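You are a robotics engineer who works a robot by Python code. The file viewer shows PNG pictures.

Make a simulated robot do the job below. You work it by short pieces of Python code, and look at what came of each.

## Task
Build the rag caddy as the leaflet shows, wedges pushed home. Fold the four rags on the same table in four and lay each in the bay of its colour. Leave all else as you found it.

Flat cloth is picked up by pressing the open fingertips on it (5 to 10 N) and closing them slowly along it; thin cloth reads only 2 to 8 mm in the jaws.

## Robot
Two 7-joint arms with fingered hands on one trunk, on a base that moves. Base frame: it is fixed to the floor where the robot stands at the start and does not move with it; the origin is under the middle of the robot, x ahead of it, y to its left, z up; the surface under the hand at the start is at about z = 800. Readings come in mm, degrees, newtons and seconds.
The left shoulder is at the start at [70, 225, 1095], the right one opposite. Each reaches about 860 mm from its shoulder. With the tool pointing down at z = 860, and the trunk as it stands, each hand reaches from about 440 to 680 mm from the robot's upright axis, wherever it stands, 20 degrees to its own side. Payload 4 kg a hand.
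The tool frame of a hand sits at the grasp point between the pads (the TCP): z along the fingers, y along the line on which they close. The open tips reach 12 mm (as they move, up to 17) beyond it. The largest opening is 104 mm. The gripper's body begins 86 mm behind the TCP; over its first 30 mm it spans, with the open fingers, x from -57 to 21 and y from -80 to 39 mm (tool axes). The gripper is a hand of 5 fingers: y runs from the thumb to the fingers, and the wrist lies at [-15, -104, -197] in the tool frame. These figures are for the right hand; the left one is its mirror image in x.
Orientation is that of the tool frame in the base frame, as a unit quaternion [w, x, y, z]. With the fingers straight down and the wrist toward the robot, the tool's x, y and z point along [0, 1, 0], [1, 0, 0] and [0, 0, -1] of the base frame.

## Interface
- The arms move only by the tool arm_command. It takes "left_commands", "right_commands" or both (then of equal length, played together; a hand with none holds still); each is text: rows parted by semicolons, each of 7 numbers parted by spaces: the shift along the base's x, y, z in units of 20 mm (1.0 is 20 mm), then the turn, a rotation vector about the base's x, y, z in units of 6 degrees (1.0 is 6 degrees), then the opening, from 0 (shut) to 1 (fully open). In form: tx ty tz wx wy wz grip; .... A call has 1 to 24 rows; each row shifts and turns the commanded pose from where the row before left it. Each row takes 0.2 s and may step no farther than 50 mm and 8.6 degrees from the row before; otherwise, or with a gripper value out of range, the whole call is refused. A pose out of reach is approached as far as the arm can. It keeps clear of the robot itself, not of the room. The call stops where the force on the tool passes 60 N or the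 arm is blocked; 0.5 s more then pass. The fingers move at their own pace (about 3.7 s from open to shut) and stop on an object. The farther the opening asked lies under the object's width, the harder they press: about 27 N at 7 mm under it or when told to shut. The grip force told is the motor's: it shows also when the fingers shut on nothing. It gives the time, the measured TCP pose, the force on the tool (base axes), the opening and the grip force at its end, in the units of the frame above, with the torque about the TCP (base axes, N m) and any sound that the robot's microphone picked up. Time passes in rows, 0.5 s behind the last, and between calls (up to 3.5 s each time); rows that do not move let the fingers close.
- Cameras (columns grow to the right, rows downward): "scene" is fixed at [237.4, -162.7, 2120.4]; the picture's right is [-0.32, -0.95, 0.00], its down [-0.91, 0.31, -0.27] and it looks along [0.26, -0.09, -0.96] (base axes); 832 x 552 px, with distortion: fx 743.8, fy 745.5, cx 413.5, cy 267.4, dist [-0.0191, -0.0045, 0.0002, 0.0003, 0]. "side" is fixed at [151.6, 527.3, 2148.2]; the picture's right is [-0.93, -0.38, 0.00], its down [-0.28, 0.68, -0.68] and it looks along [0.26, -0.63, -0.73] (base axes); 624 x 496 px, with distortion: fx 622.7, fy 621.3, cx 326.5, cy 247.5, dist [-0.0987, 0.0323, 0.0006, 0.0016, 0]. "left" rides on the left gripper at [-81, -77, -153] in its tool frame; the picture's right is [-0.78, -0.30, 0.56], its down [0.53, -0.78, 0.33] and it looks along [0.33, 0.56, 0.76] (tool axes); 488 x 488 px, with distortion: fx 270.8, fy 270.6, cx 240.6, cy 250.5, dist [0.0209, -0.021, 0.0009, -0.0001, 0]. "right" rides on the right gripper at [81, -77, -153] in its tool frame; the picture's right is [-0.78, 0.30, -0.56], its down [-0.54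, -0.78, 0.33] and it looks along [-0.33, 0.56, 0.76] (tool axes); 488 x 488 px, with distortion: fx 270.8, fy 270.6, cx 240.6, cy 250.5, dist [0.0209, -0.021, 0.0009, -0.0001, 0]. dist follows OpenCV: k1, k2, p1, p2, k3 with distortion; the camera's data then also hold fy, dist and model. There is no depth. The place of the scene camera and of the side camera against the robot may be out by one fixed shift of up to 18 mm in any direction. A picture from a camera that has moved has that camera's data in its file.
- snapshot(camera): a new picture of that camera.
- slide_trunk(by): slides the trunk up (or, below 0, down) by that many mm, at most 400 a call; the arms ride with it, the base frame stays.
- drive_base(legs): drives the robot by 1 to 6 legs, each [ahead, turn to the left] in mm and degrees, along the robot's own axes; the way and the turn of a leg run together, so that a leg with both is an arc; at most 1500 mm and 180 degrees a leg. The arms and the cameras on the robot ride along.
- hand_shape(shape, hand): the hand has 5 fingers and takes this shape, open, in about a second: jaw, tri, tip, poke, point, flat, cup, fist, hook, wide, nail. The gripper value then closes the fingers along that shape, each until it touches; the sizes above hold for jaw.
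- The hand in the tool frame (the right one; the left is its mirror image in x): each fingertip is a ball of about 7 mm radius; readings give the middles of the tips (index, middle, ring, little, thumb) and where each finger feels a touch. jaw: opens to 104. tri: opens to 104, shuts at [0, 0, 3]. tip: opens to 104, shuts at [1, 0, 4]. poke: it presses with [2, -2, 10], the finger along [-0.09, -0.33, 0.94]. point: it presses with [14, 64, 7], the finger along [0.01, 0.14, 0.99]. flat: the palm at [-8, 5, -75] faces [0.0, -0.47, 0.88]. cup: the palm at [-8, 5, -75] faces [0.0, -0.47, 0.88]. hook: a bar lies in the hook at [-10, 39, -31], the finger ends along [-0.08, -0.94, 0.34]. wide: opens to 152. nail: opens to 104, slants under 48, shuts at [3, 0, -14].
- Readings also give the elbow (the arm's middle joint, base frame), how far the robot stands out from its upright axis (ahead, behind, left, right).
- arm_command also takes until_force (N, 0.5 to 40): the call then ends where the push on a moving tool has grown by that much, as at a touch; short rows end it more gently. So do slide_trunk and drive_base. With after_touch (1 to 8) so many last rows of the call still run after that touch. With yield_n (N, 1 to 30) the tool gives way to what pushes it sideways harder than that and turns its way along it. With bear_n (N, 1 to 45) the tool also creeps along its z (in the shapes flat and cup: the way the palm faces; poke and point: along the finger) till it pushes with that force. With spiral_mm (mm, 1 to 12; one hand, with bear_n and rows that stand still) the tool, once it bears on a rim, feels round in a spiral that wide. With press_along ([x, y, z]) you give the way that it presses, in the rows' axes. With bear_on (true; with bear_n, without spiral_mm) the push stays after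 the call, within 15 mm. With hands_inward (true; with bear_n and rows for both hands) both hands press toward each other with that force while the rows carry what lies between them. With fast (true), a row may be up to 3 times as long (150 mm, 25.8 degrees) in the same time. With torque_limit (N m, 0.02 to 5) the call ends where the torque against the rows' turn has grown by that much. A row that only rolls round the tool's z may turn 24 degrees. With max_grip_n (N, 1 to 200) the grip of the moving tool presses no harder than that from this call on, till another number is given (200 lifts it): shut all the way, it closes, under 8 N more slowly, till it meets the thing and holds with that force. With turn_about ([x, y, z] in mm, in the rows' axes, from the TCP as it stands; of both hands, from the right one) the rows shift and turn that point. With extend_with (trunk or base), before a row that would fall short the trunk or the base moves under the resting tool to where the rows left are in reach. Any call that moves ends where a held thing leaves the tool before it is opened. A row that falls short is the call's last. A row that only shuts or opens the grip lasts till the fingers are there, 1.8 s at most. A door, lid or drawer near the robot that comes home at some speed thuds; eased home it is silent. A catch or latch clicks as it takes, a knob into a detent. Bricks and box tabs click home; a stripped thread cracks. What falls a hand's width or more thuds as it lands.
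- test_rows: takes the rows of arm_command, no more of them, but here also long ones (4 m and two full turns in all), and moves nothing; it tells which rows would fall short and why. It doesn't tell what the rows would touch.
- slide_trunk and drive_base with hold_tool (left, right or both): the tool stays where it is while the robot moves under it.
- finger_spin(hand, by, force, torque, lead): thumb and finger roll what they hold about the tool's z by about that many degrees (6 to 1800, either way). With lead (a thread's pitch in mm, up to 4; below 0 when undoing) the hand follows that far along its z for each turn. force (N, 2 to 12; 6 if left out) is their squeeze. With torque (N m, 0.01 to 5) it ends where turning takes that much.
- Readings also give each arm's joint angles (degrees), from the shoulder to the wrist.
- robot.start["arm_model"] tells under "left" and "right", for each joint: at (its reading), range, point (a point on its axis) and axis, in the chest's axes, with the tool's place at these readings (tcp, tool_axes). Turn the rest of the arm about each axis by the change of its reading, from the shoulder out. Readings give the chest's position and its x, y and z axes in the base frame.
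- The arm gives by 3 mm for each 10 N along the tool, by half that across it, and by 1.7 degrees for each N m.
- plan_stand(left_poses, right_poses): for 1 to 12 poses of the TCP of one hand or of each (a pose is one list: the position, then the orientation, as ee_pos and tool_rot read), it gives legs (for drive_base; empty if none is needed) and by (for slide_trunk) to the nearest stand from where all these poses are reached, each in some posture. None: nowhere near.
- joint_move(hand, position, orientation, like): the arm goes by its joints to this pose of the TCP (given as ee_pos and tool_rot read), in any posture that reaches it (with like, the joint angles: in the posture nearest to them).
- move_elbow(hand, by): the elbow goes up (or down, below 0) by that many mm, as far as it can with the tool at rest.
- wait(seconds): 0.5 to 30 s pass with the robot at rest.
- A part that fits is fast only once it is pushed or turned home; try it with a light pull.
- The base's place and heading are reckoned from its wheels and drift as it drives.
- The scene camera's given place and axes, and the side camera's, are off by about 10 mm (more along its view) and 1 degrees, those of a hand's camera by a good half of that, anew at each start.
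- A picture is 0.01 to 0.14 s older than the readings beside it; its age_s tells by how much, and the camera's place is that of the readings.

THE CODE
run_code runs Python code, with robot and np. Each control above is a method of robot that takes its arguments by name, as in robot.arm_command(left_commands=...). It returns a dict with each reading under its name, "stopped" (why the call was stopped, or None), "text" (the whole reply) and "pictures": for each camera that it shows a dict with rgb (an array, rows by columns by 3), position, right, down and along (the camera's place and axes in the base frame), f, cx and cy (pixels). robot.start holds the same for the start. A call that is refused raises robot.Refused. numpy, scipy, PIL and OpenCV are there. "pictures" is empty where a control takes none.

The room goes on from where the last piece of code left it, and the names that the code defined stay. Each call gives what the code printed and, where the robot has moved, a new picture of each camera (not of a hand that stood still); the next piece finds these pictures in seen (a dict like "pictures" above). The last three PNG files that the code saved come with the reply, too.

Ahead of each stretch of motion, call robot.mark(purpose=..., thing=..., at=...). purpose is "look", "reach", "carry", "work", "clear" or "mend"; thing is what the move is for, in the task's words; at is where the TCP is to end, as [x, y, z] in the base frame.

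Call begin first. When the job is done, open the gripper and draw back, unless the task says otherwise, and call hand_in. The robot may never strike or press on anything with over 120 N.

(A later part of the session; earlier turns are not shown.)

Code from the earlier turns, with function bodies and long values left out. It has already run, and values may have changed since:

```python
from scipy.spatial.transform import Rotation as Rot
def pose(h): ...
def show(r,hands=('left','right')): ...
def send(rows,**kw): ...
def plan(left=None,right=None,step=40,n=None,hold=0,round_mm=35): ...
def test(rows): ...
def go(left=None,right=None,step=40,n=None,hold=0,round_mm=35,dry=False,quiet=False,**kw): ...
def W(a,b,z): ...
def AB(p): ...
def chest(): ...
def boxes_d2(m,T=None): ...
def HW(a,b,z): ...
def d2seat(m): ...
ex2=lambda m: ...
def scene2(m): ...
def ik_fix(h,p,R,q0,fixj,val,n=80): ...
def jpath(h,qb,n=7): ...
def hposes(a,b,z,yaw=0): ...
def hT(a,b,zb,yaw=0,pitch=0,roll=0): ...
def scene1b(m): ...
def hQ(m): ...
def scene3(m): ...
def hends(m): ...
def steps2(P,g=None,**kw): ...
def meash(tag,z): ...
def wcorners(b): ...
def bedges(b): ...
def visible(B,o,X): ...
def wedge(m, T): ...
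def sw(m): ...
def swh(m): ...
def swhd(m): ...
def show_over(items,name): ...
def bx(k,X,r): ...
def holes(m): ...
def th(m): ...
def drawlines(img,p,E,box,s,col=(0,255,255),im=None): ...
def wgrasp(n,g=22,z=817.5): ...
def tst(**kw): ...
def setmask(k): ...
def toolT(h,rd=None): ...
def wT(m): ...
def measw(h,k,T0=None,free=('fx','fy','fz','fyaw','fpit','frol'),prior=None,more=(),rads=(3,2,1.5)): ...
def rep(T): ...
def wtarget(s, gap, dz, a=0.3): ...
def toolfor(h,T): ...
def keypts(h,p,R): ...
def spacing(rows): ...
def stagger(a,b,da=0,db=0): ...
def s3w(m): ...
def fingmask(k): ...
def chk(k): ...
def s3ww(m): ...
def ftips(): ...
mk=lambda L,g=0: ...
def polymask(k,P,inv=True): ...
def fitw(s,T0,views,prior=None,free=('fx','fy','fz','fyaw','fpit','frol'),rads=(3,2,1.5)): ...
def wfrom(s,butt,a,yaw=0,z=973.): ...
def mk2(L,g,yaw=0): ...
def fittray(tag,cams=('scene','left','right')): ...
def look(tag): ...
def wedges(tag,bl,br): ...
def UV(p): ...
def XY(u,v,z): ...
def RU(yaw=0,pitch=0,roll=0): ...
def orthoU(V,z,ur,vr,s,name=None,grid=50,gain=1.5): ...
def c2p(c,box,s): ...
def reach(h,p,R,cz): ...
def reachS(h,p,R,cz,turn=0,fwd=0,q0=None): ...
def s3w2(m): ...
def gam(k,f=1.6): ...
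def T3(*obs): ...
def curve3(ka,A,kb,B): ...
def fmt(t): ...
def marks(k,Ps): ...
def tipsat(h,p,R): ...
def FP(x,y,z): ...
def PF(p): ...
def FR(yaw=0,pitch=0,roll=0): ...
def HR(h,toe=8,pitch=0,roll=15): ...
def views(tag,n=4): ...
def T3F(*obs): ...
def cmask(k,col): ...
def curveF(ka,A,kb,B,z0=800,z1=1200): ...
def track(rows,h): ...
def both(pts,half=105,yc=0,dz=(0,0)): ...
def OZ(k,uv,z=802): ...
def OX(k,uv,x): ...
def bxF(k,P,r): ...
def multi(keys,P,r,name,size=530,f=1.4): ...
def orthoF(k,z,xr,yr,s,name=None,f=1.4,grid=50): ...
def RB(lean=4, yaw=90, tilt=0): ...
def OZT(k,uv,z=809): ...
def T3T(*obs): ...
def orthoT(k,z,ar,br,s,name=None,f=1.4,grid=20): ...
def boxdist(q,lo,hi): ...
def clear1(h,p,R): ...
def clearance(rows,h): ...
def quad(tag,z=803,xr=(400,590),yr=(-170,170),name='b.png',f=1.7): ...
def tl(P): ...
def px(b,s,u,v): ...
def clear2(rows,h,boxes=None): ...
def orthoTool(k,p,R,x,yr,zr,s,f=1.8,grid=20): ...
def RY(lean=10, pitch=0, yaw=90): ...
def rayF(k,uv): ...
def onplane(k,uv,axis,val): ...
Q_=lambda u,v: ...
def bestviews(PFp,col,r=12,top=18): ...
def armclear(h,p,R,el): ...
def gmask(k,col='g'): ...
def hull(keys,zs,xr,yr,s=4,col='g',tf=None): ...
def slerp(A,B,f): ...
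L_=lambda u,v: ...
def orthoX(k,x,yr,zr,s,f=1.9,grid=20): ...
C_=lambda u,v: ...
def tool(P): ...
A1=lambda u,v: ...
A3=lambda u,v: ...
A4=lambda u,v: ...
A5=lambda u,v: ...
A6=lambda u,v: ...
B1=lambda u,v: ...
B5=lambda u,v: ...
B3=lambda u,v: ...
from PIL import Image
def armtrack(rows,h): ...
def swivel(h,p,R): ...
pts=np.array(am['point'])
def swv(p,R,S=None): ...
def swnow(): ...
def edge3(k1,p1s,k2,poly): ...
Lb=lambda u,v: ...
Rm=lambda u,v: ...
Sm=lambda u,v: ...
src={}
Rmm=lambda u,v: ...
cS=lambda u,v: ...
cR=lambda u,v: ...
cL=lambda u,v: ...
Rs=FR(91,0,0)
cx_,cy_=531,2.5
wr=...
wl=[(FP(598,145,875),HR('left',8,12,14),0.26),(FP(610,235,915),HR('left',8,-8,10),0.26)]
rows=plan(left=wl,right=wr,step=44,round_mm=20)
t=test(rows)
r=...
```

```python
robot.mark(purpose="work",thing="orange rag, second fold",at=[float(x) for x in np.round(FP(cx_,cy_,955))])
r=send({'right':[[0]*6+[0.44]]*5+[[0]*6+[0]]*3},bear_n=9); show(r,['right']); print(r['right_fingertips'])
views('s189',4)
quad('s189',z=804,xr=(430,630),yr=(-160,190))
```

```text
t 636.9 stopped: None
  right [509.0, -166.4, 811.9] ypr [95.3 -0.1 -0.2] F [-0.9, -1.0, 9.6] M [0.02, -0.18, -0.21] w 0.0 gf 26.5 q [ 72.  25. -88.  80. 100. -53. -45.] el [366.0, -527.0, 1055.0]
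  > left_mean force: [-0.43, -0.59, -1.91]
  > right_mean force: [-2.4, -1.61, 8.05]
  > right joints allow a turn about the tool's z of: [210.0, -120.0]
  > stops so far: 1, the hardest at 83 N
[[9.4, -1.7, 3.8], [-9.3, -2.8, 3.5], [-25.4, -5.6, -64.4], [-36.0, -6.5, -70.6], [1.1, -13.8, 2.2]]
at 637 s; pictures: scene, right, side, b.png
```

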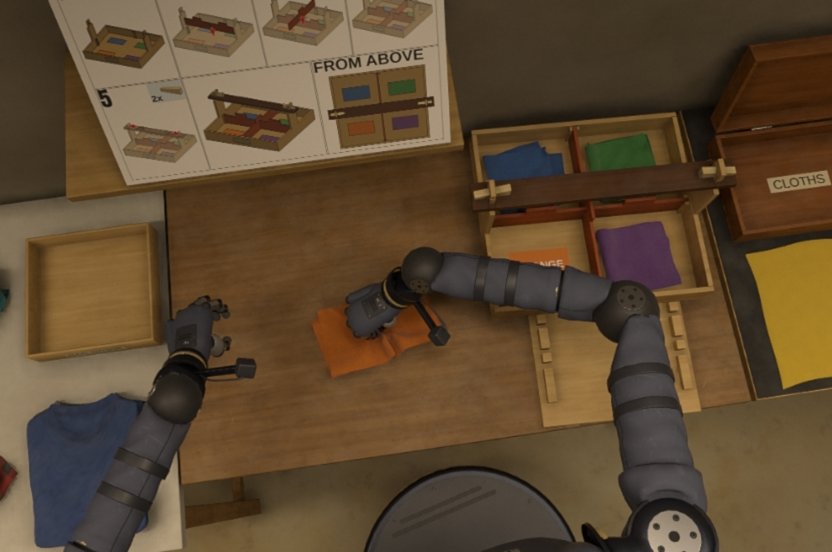

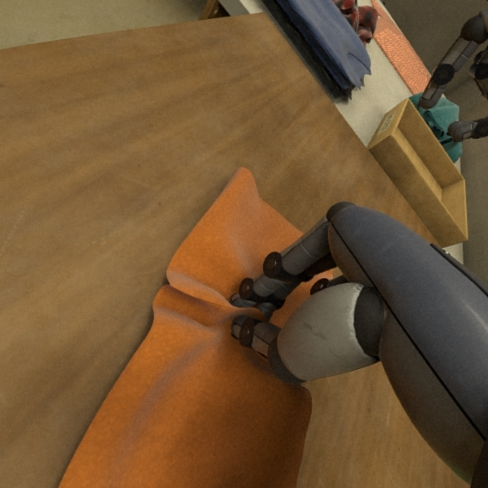

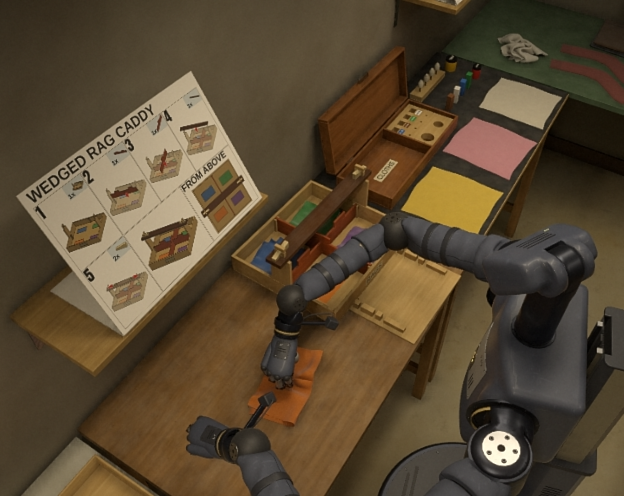

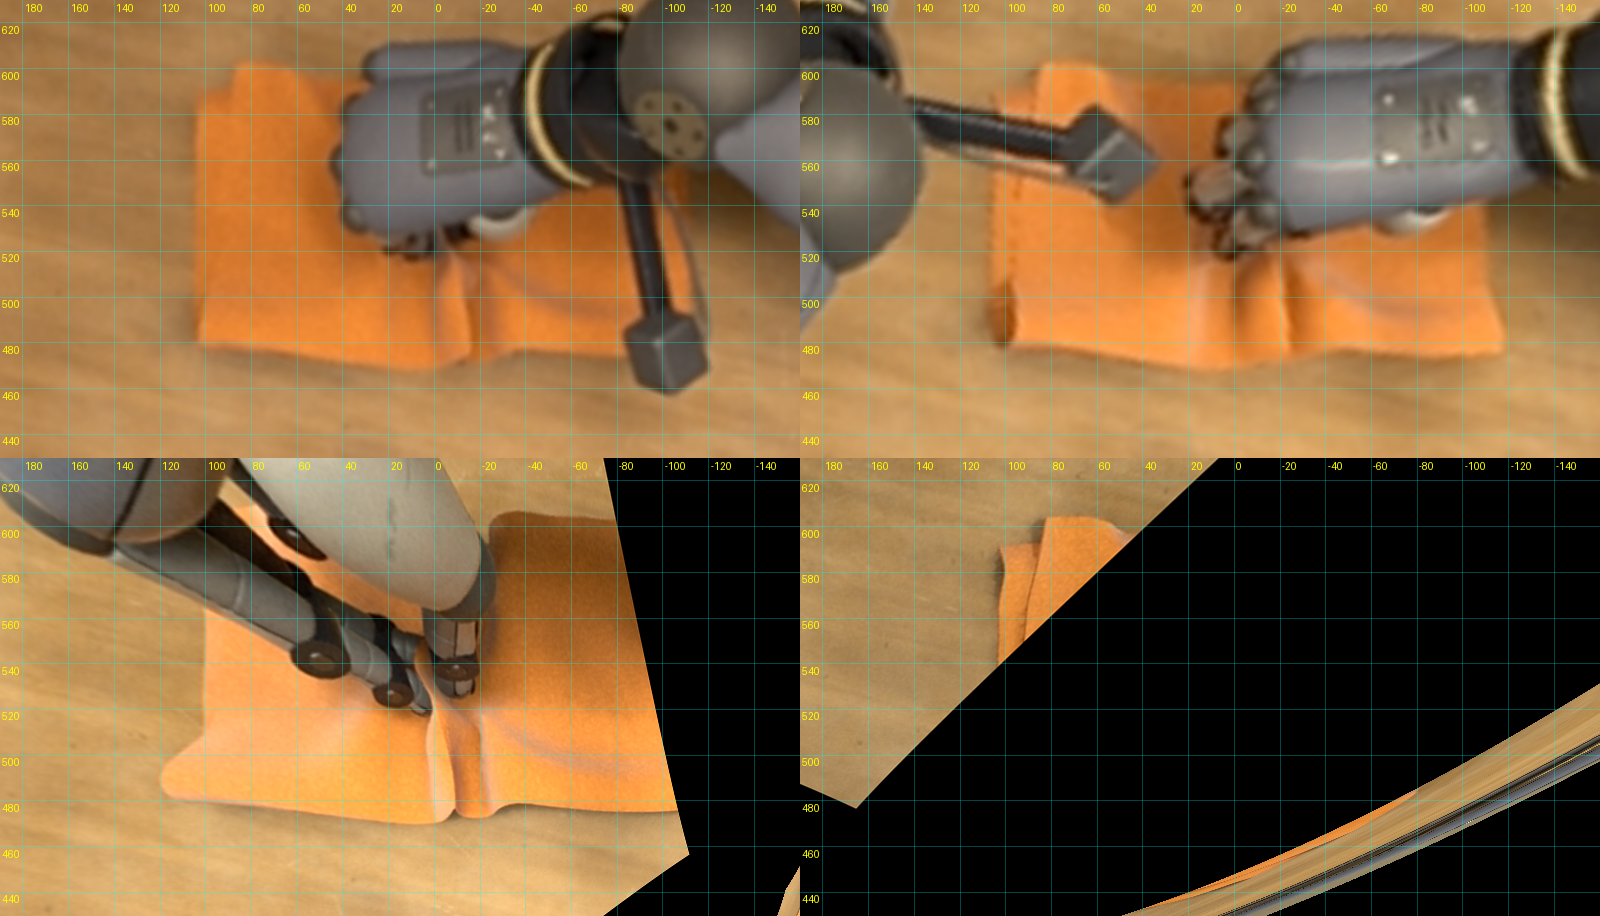

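```python
r=go(right=[(FP(cx_,cy_,958),Rs,0)],step=20)
views('s190',2)
```

```text
t 639.1 stopped: None
  right [507.8, -168.1, 952.6] ypr [95.3 -0.   0.1] F [-1.9, -2.5, -1.9] M [0.5, -0.16, -0.39] w 0.0 gf 27.2 q [ 85.  27. -82.  86. 106. -64. -36.] el [375.0, -537.0, 1124.0]
  > right joints allow a turn about the tool's z of: [220.0, -130.0]
  > stops so far: 1, the hardest at 83 N
at 640 s; pictures: scene, right, side
```

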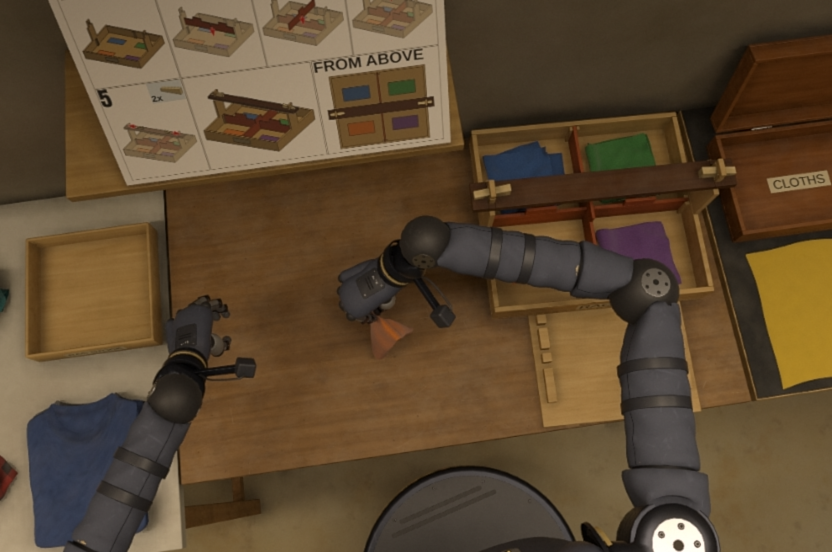

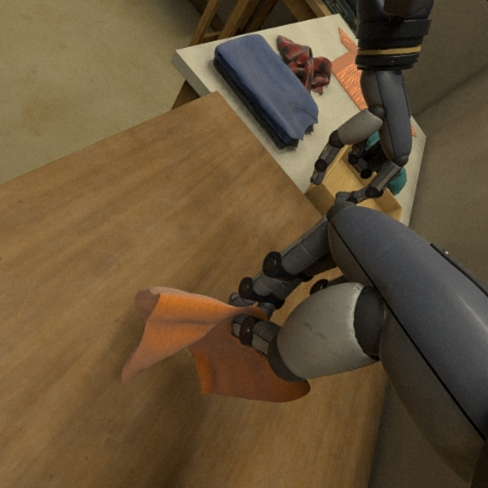

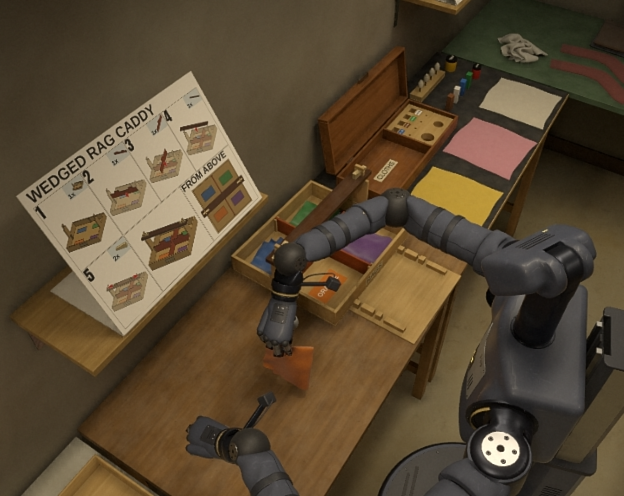

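```python
views('s191',5)
multi(['s191_right','s191_side','s191_scene'],(531,0,890),130,'a.png',size=530,f=1.8)
for i in range(304,312):
    if i in src and ('go(' in src[i] or 'send(' in src[i]): print(i,'-----\n',src[i][:1500])
ids=[i for i,s in src.items() if 'purple' in s and 'RB(' in s]; print(ids)
```

```text
s191_right (60, 174, 356, 470) 1.79
s191_side (231, 309, 340, 418) 4.86
s191_scene (296, 243, 448, 394) 3.49
306 -----
 
robot.mark(purpose="carry",thing="green rag",at=[float(x) for x in np.round(W(88,-54,848))])
rows=plan(right=[(W(-135,290,965),RY(0,5,92),0)],step=36); print(test(rows)[:40],min(clear2(rows,'right')))
r=send(rows); p,R=pose('right'); el=np.array(LAST['right_elbow']); dv=Rz(FY)@np.array([115.,0,0])
ac=armclear('right',p+dv,R,el+dv); print(AB(p),AB(el),ac)
if ac[0]>20:
    r=upd(robot.drive_base(legs=[[115,0]])); show(r); print(r['text'].split('robot x')[1][:40],AB(pose('right')[0]))
    views('s157',4)
    Image.fromarray(orthoT('s157_scene',858.6,(-190,200),(-220,220),2)).save('b.png')

307 -----
 
rows=plan(right=[(W(-80,275,952),RY(0,-5,92),0)],step=30); print(test(rows)[:40],min(clear2(rows,'right')))
r=send(rows); p,R=pose('right'); el=np.array(LAST['right_elbow'])
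ac=min(armclear('right',p+dv*f,R,el+dv*f) for f in (0.5,0.75,1)); hc=min(clear2({'right':[list(dv/200)+[0,0,0,0]]*10},'right')); print(AB(p),AB(el),ac,hc)
if ac[0]>20 and hc[0]>15:
    r=upd(robot.drive_base(legs=[[115,0]])); show(r); print(r['text'].split('robot x')[1][:40],AB(pose('right')[0]))
    views('s157',4)
    Image.fromarray(gam('s157_right',1.7)).resize((976,976),Image.LANCZOS).save('c.png')

308 -----
 
wG=[(W(97,290,972),RY(0,-5,91),0),(W(98,225,997),RY(0,-4,90),0),(W(98,100,997),RY(0,8,90),0),(W(98,-120,997),RY(0,28,90),0),(W(98,-226,996),RY(0,38,90),0),(W(96,-228,948),RY(0,38,90),0)]
rows=plan(right=wG,step=40,round_mm=36)
t=test(rows); cl=clear2(rows,'right'); print(len(rows['right']),t[:60],cl)
if t.startswith('every') and min(c[0] for c in cl)>18:
    r=send(rows); show(r,['right']); print(AB(pose('right')[0]))
    views('s158',2);views('s158',8)
    P=PF(W(90,-200,880))
    multi(['s158_right','s158_side','s158_scene'],P,130,'a.png',size=530,f=2.0)
    orthoT('s158_right',858.6,(-20,200),(-290,10),3.5,name='c.png')

309 -----
 
PM['tx'],PM['ty']=W(-2,-3,0)[:2]
wH=[(W(99,-190,940),RY(0,34),0),(W(99,-150,928),RY(1,27),0),(W(98,-120,898),RY(2,20),0),(W(96,-98,875),RY(3,14),0),(W(93,-76,857),RY(4,9),0),(W(91,-56,847),RY(4,6),0)]
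rows=plan(right=wH,step=22,round_mm=20)
t=test(rows); print(len(rows['right']),t[:60]); cl=clear2(rows,'right'); print(cl)
if t.startswith('every') and min(c[0] for c in cl)>12:
    r=send(rows); show(r,['right']); p,R=pose('right'); print(AB(p),armclear('right',p,R,np.array(r['right_elbow'])))
    views('s159',8)
    a=orthoT('s159_right',810,(-10,190),(-210,10),3.6); b=orthoT('s159_scene',810,(-10,190),(-210,10),3.6)
    Image.fromarray(np.hstack([a,b])).save('c.png')

310 -----
 
robot.mark(purpose="clear",thing="green rag",at=[float(x) for x in np.round(W(92,-30,915))])
r=send({'right':[[0]*6+[0.2]]})
wI=[(W(91,-46,866),RY(4,6),0.22),(W(92,-30,885),RY(3,6),0.22),(W(92,-20,915),RY(2,6),0.22)]
rows=plan(right=wI,step=16,round_mm=10); print(clear2(rows,'right'))
r=send(rows); show(r,['right']); print(AB(pose('right')[0]))
views('s160',2);views('s160',8)
a=orthoT('s160_right',810,(-10,190),(-210,10),3.6); b=orthoT('s160_scene',810,(-10,190),(-210,10),3.6)
Image.fromarray(np.hstack([a,b])).save('b.png')
Image.fromarray(gam('s160_right',2.0)).resize((976,976),Image.LANCZOS).save('c.png')

[191]
at 640 s; pictures: a.png
```

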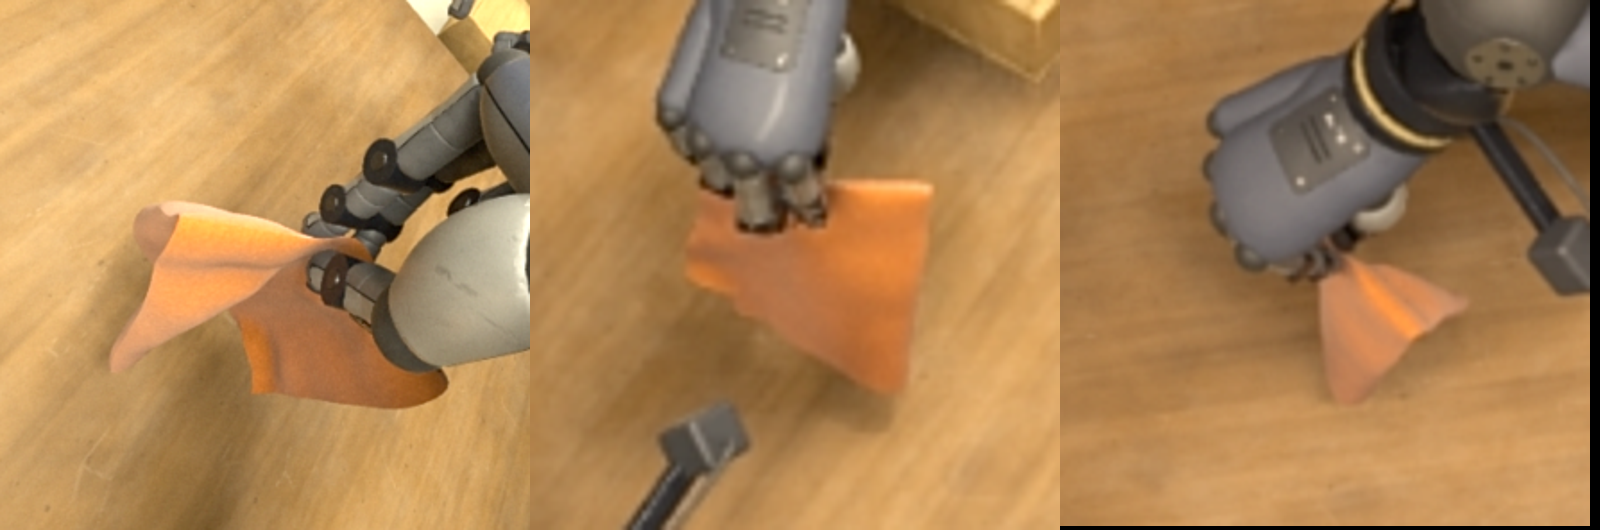

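```python
multi(['s156_right','s156_side','s156_scene'],(527,24,890),130,'b.png',size=530,f=1.8)
multi(['s191_right','s191_side','s191_scene'],(531,0,880),90,'a.png',size=790,f=1.8)
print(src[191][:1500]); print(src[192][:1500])
```

```text
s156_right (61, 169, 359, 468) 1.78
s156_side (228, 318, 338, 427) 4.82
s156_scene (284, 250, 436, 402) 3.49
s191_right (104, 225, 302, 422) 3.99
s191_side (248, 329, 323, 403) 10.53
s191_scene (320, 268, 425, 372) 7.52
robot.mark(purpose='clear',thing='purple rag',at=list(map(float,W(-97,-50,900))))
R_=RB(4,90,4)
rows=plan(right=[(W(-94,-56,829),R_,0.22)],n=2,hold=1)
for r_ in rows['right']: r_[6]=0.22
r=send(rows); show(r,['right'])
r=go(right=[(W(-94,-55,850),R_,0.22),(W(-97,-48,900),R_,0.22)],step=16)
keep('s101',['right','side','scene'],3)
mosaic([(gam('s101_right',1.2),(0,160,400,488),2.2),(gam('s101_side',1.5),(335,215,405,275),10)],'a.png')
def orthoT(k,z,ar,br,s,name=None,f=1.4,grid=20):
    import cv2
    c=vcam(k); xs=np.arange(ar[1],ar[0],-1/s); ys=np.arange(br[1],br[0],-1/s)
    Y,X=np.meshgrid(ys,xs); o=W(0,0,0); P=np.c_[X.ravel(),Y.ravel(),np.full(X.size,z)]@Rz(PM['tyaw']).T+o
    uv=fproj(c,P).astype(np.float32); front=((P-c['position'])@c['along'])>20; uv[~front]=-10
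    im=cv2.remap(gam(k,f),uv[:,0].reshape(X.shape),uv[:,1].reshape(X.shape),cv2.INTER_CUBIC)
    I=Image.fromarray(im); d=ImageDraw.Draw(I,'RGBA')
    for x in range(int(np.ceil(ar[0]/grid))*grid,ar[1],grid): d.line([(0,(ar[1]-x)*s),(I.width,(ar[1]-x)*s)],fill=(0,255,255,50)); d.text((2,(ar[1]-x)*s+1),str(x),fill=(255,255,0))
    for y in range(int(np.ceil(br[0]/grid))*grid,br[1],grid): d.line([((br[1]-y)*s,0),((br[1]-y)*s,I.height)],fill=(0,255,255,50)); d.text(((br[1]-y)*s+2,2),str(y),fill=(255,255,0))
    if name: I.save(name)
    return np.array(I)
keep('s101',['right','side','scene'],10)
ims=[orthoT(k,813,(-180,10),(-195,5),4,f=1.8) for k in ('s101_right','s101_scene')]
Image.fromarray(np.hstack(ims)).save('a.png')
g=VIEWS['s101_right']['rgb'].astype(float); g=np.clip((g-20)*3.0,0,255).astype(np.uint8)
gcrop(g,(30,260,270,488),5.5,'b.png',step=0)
at 640 s; pictures: b.png, a.png
```

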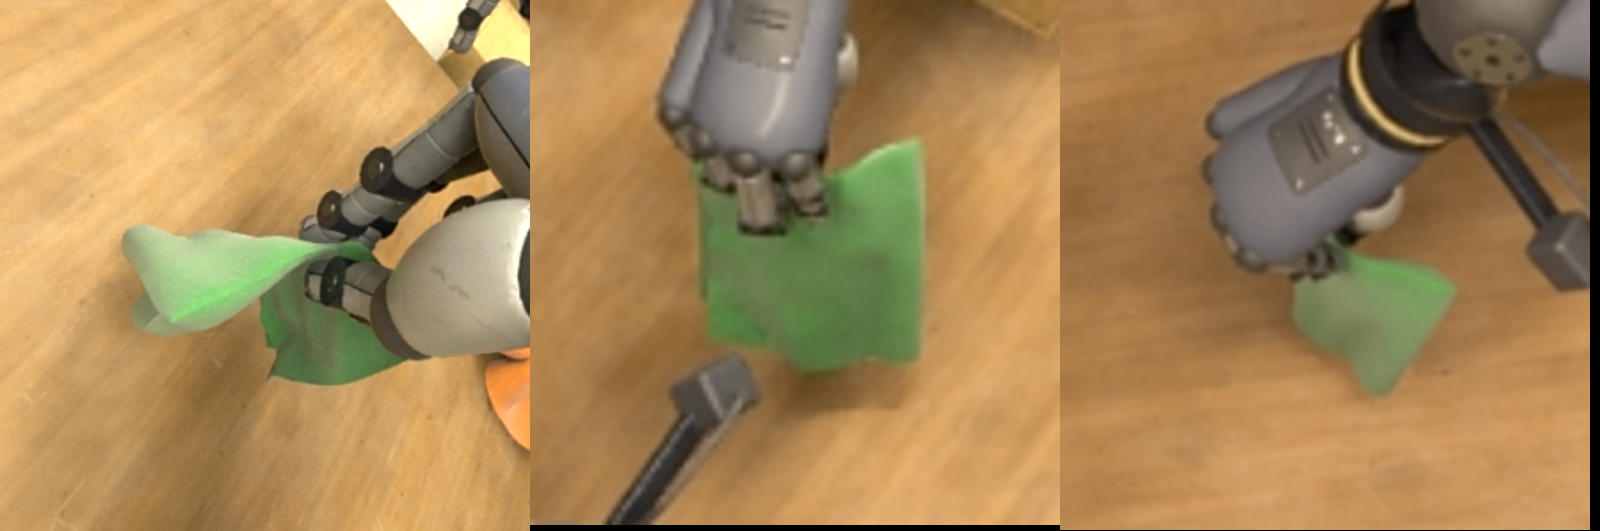

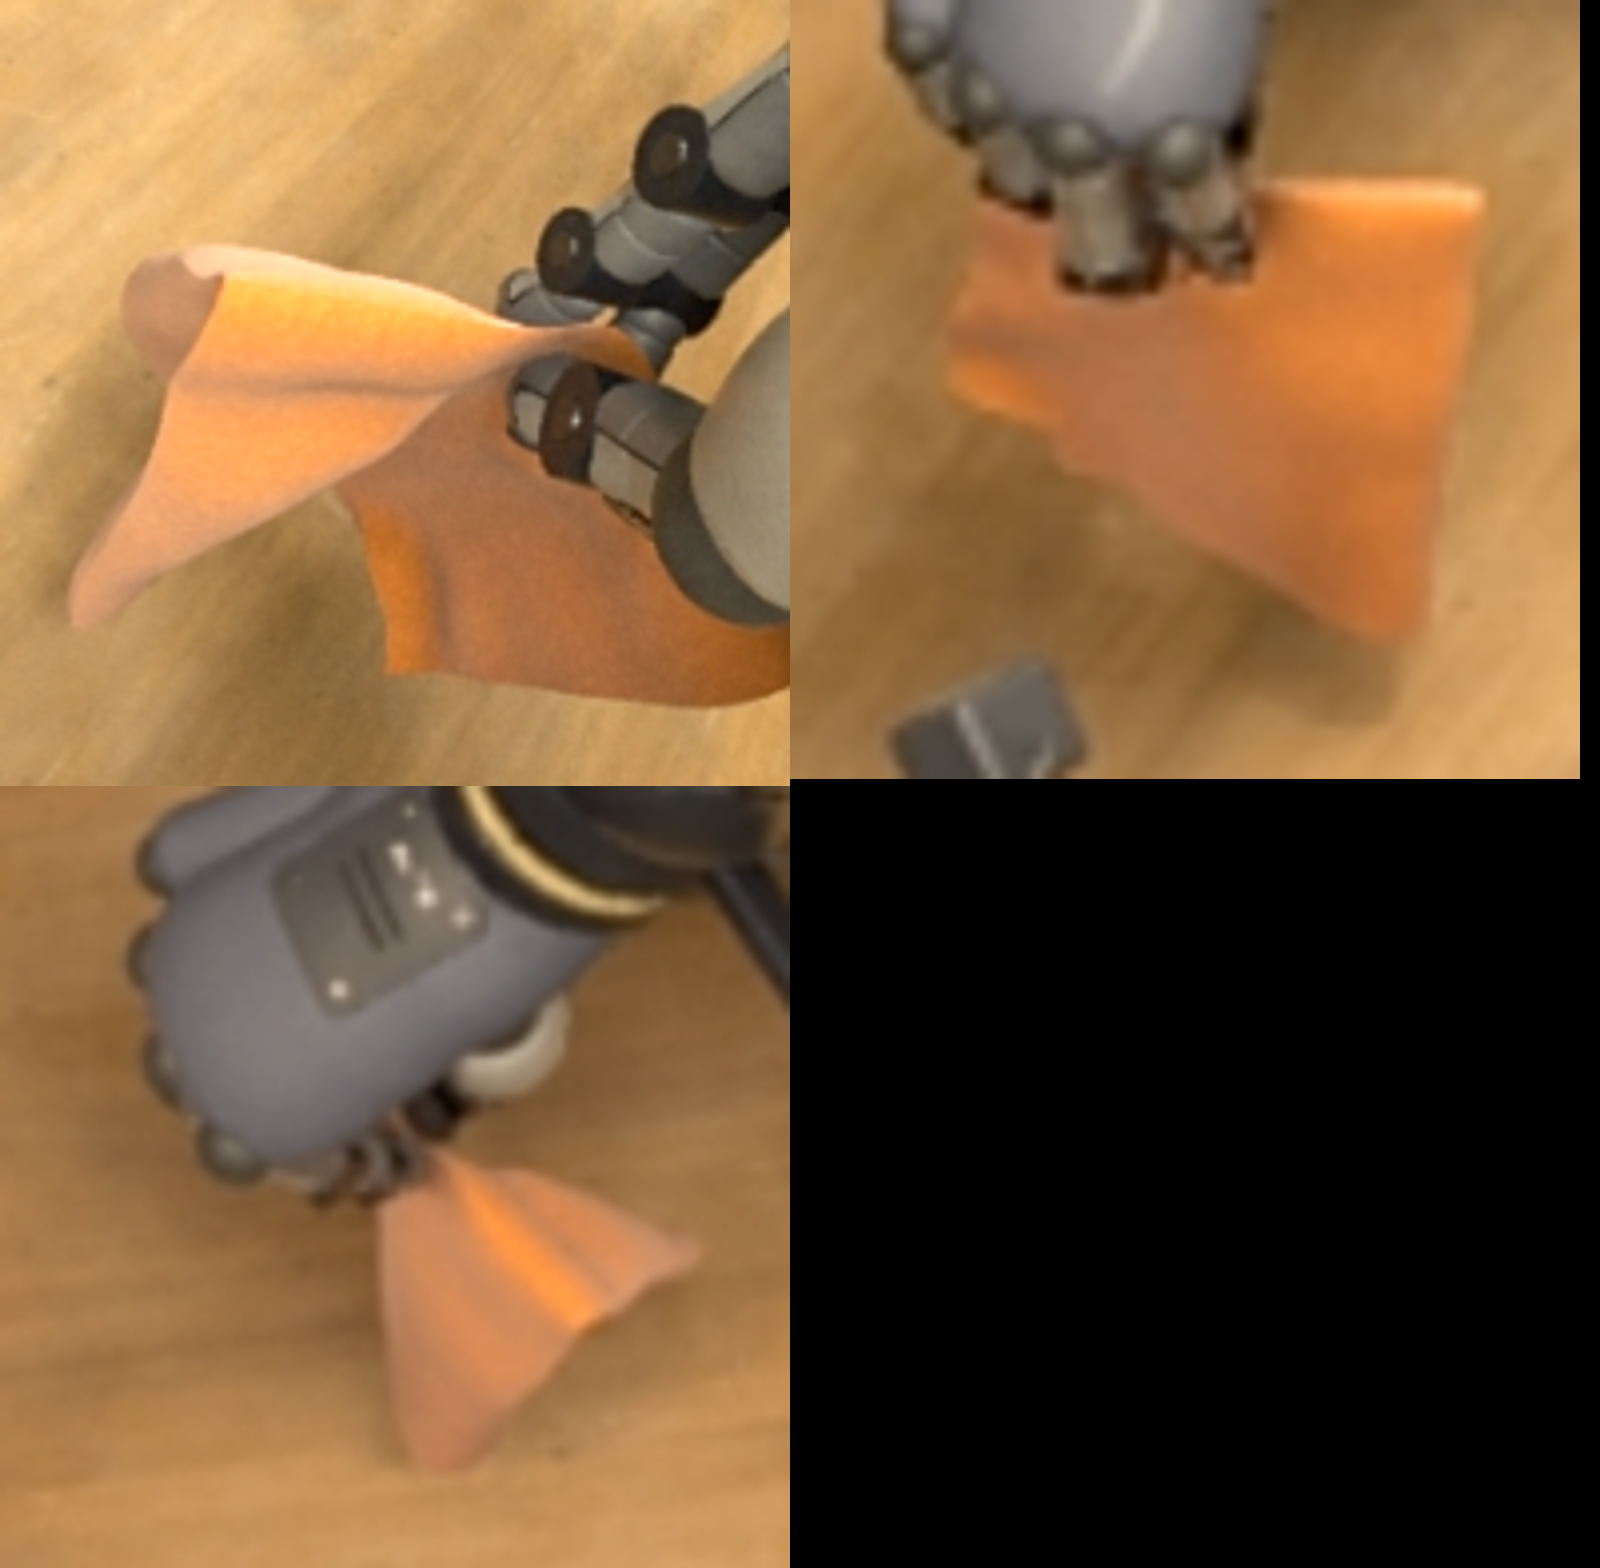

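```python
print(AB(pose('right')[0]).round())
wG=[(W(-135,330,996),RB(2,98,0),0),(W(-104,215,1006),RB(3,92,0),0),(W(-100,60,1006),RB(4,90,0),0),(W(-97,-40,1002),RB(4,90,0),0),(W(-96,-42,958),RB(4,90,0),0)]
rows=plan(right=wG,step=38,round_mm=36)
t=test(rows); cl=clear2(rows,'right'); print(len(rows['right']),t[:60],cl)
p,R=pose('right')
for r_ in rows['right']:
    p=p+np.array(r_[:3])*20; R=Rot.from_rotvec(np.radians(np.array(r_[3:6])*6)).as_matrix()@R
    c_,C_=chest(); print(AB(p).round(),swv(p,R,c_+C_@pts[1]))
```

```text
[-172.  410.  953.]
15 every row is in reach
right fingertips at the last pose, as  [(63, 19, 11), (51, 19, 11), (46, 19, 11), (56, 19, 11), (78, 19, 11), (65, 17, 1), (58, 17, 1), (57, 17, 1), (60, 17, 1), (74, 17, 0), (73, 17, 0), (71, 17, 0), (66, 17, 0), (46, 17, 0), (34, 17, 0)]
[-164.  392.  962.] (487, 208, [60, 60, 60, 60, 60, 60, 60])
[-150.  361.  979.] (477, 213, [48, 48, 48, 48, 48, 48, 48])
[-136.  330.  994.] (470, 218, [43, 43, 43, 43, 43, 43, 43])
[-126.  295.  999.] (464, 221, [53, 53, 53, 53, 53, 53, 53])
[-116.  259. 1002.] (460, 222, [75, 75, 75, 75, 75, 75, 75])
[-106.  223. 1005.] (460, 223, [103, 103, 103, 103, 103, 103, 96])
[-103.  186. 1006.] (457, 224, [136, 136, 136, 136, 136, 115, 94])
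[-102.  149. 1006.] (456, 224, [172, 172, 172, 172, 172, 121, 94])
[-101.  111. 1006.] (459, 223, [194, 194, 194, 194, 187, 128, 96])
[-100.   74. 1006.] (464, 221, [194, 194, 194, 194, 189, 137, 99])
[ -99.   36. 1005.] (473, 216, [186, 186, 186, 186, 180, 147, 103])
[ -98.   -1. 1004.] (485, 209, [173, 173, 173, 173, 171, 155, 109])
[-97. -35. 999.] (498, 201, [162, 162, 162, 162, 162, 153, 115])
[-96. -41. 975.] (500, 200, [140, 140, 140, 140, 140, 136, 113])
[-96. -42. 958.] (500, 200, [125, 125, 125, 125, 125, 123, 110])
at 640 s; pictures: scene, side
```

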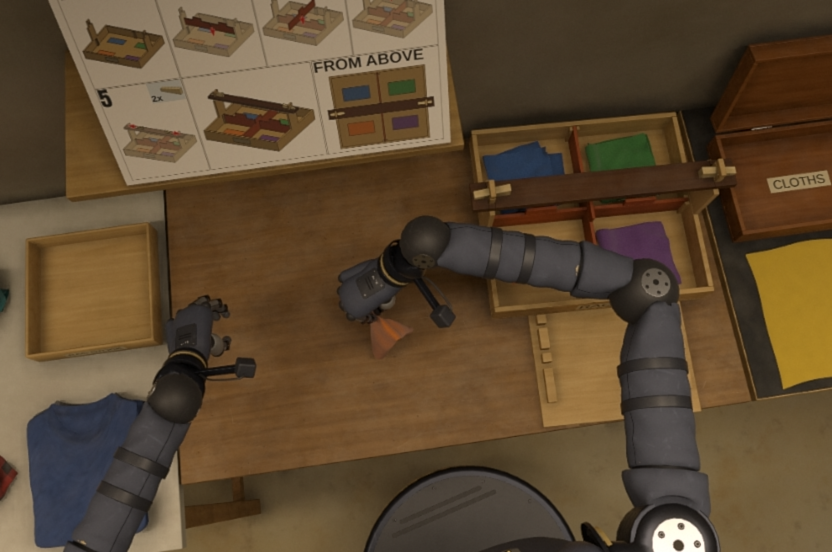

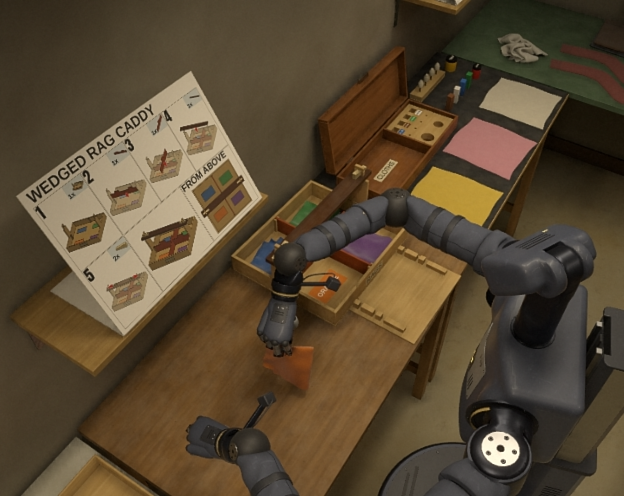

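```python
robot.mark(purpose="carry",thing="orange rag, to the orange bay",at=[float(x) for x in np.round(W(-91,134,847))])
r=send(rows); show(r,['right']); print(AB(pose('right')[0]))
views('s192',2)
```

```text
t 643.8 stopped: None
  right [484.6, -626.8, 956.9] ypr [77.8  0.1 -3.6] F [-1.2, -3.7, 0.6] M [0.51, -0.11, 0.12] w 0.0 gf 27.2 q [ 78.  81. -75.  84. 122. -78. -75.] el [155.0, -746.0, 1139.0]
  > right joints allow a turn about the tool's z of: [220.0, -110.0]
  > stops so far: 1, the hardest at 83 N
[-96.5 -42.8 956.9]
at 645 s; pictures: scene, right, side
```

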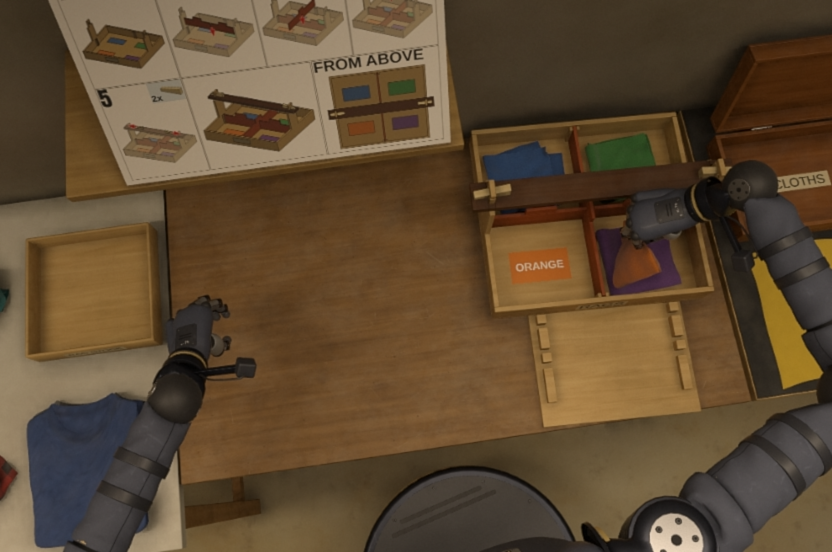

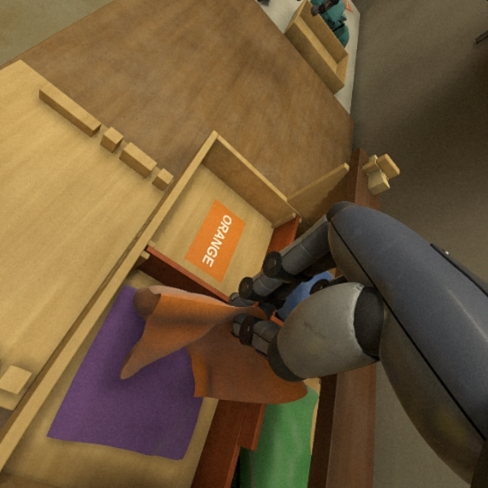

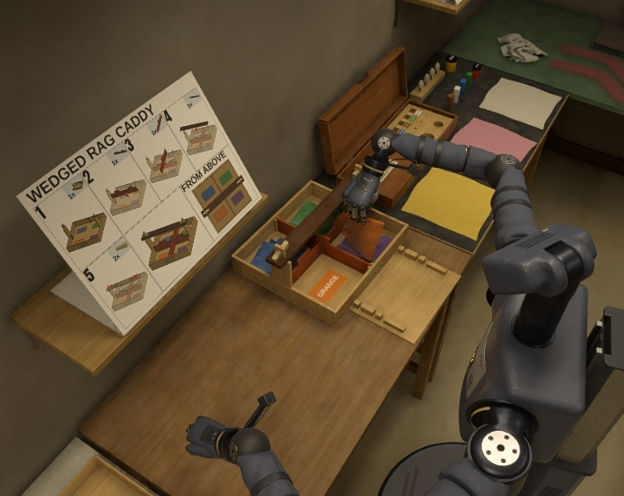

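```python
views('s193',6)
multi(['s193_right','s193_side','s193_scene'],PF(W(-90,-20,880)),130,'a.png',size=530,f=2.0)
a_=orthoT('s193_right',858.6,(-200,20),(-140,200),2.4); b_=orthoT('s193_scene',858.6,(-200,20),(-140,200),2.4)
Image.fromarray(np.hstack([a_,b_])).save('b.png')
```

```text
s193_right (76, 165, 346, 436) 1.96
s193_side (307, 196, 400, 289) 5.7
s193_scene (541, 179, 683, 322) 3.73
at 645 s; pictures: a.png, b.png
```

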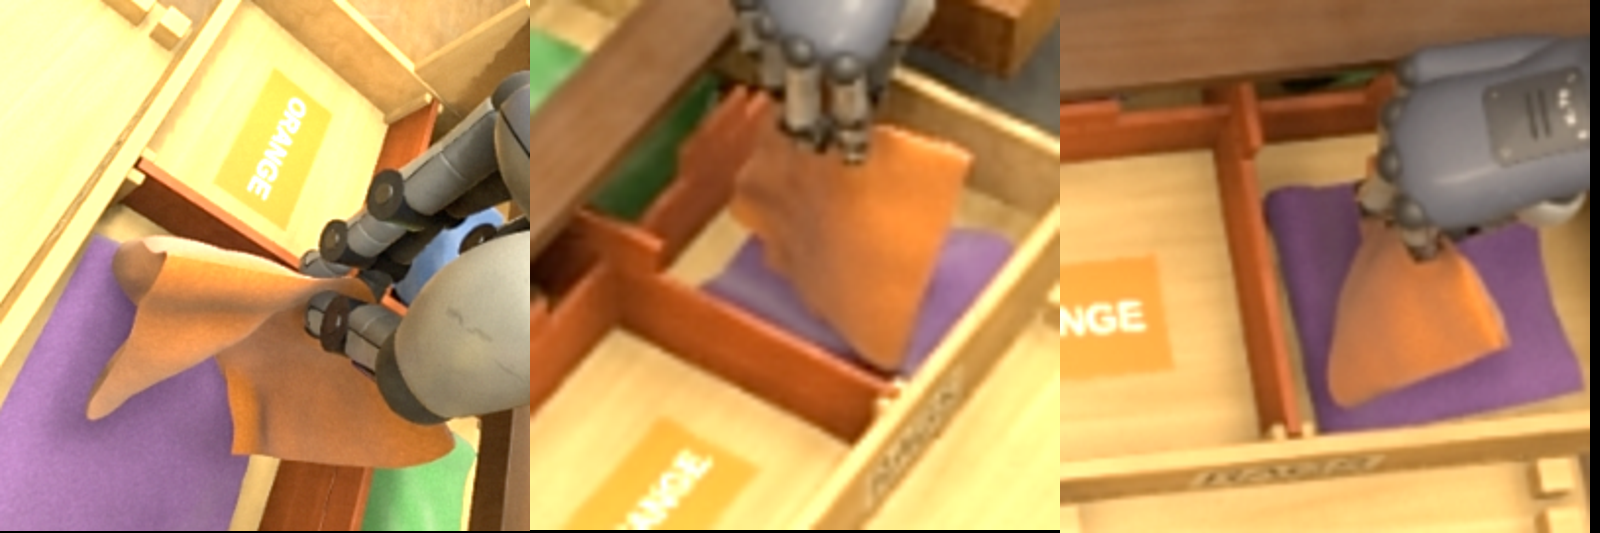

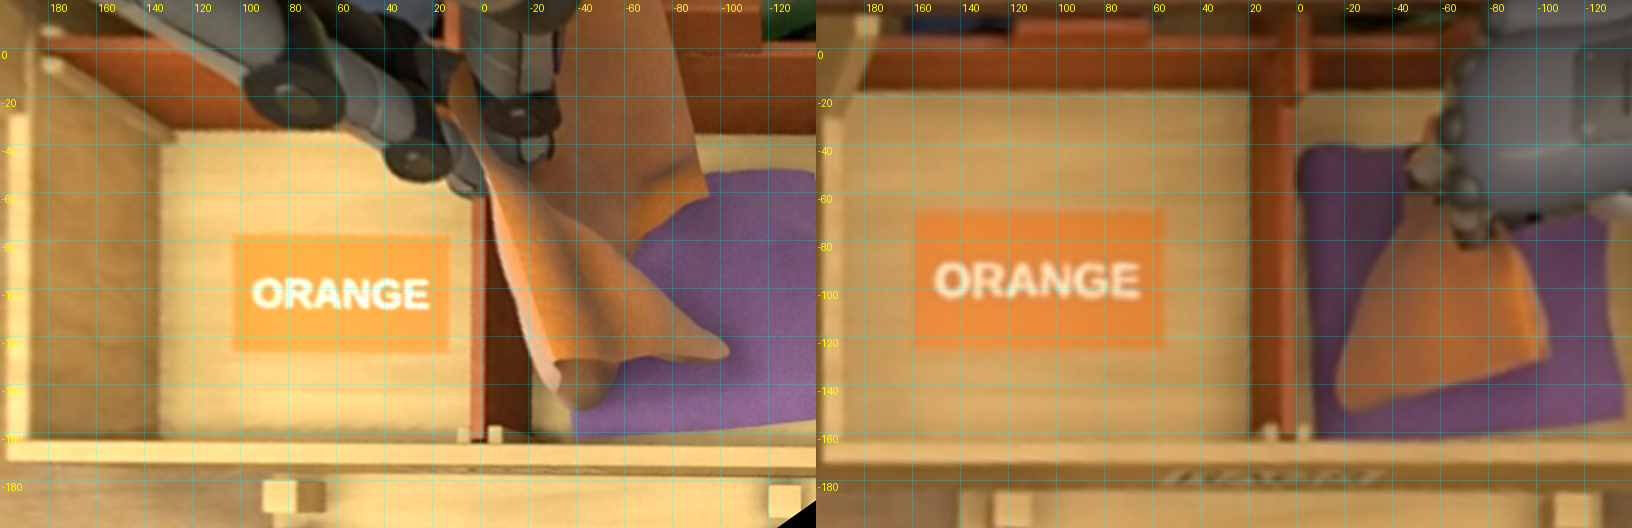

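```python
wH=[(W(-95,0,946),RB(4,90,-5),0),(W(-94,41,931),RB(4,90,-10),0),(W(-93,71,901),RB(4,90,-12),0),(W(-92,93,878),RB(4,90,-11),0),(W(-91,115,859),RB(4,90,-8),0),(W(-90,136,847),RB(4,90,-6),0)]
rows=plan(right=wH,step=22,round_mm=20)
t=test(rows); print(len(rows['right']),t[:60]); cl=clear2(rows,'right'); print(cl)
p,R=pose('right'); c_,C_=chest(); sw=[]
for r_ in rows['right']:
    p=p+np.array(r_[:3])*20; R=Rot.from_rotvec(np.radians(np.array(r_[3:6])*6)).as_matrix()@R
    sw.append(min(swv(p,R,c_+C_@pts[1])[2]))
print(sw)
if t.startswith('every') and min(c[0] for c in cl)>12 and min(sw)>15:
    r=send(rows); show(r,['right']); p,R=pose('right'); print(AB(p),armclear('right',p,R,np.array(r['right_elbow'])))
    views('s194',8)
    a_=orthoT('s194_right',812,(-190,10),(-15,205),3.6); b_=orthoT('s194_scene',812,(-190,10),(-15,205),3.6)
    Image.fromarray(np.hstack([a_,b_])).save('c.png')
```

```text
12 every row is in reach
right fingertips at the last pose, as 
[(32, 17, 0), (29, 17, 0), (26, 17, 0), (25, 17, 0), (25, 17, 0), (26, 14, 0), (20, 14, 0), (19, 15, 0), (13, 15, 0), (13, 15, 0), (13, 15, 0), (12, 14, 3)]
[107, 103, 100, 97, 94, 91, 88, 84, 79, 69, 60, 56]
at 645 s; pictures: scene, side
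```

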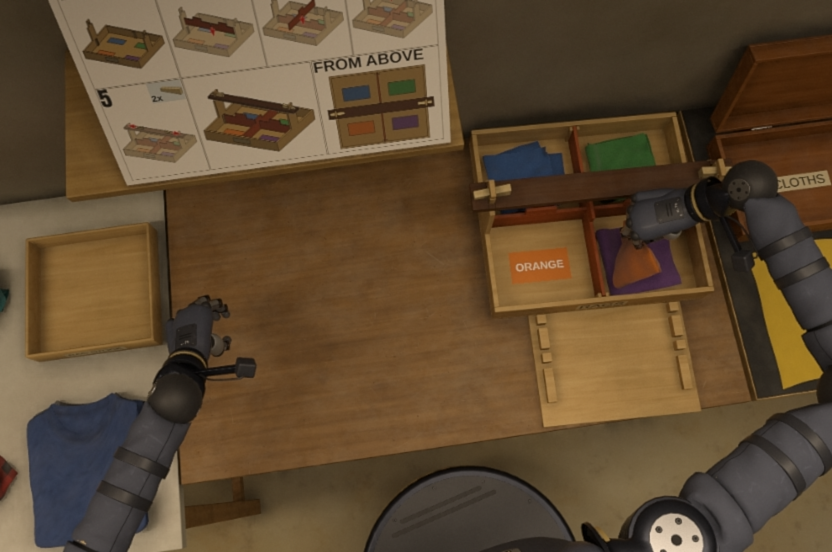

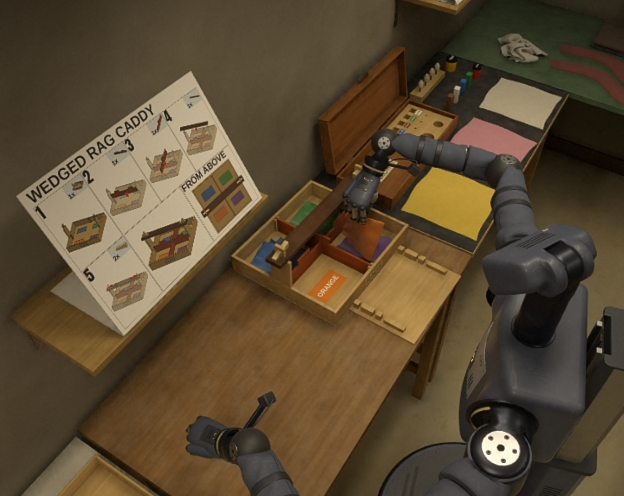

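```python
wH=[(W(-95,0,946),RB(4,90,-5),0),(W(-94,41,931),RB(5,90,-10),0),(W(-93,71,901),RB(6,90,-12),0),(W(-92,93,878),RB(6,90,-11),0),(W(-92,115,859),RB(6,90,-8),0),(W(-92,136,847),RB(6,90,-6),0)]
rows=plan(right=wH,step=22,round_mm=20)
t=test(rows); print(len(rows['right']),t[:60]); cl=clear2(rows,'right'); print(cl)
if t.startswith('every') and min(c[0] for c in cl)>12:
    r=send(rows); show(r,['right']); p,R=pose('right'); print(AB(p),armclear('right',p,R,np.array(r['right_elbow'])))
    views('s194',8)
    a_=orthoT('s194_right',812,(-190,10),(-15,205),3.6); b_=orthoT('s194_scene',812,(-190,10),(-15,205),3.6)
    Image.fromarray(np.hstack([a_,b_])).save('c.png')
```

```text
12 every row is in reach
right fingertips at the last pose, as 
[(32, 17, 0), (29, 17, 0), (26, 17, 0), (26, 17, 0), (25, 17, 0), (27, 17, 0), (23, 14, 0), (23, 14, 0), (17, 15, 0), (17, 15, 0), (17, 15, 0), (17, 11, 8)]
t 647.9 stopped: None
  right [528.2, -453.2, 848.0] ypr [76.7  5.9 -6.5] F [-2.9, 0.1, -0.7] M [0.15, -0.38, -0.11] w 0.0 gf 26.8 q [ 74.  63. -85.  96. 100. -55. -49.] el [245.0, -701.0, 1103.0]
  > right joints allow a turn about the tool's z of: [190.0, -140.0]
  > stops so far: 1, the hardest at 83 N
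[-91.2 136.1 848. ] (63, np.float64(0.0), 0)
at 648 s; pictures: scene, right, side, c.png
```

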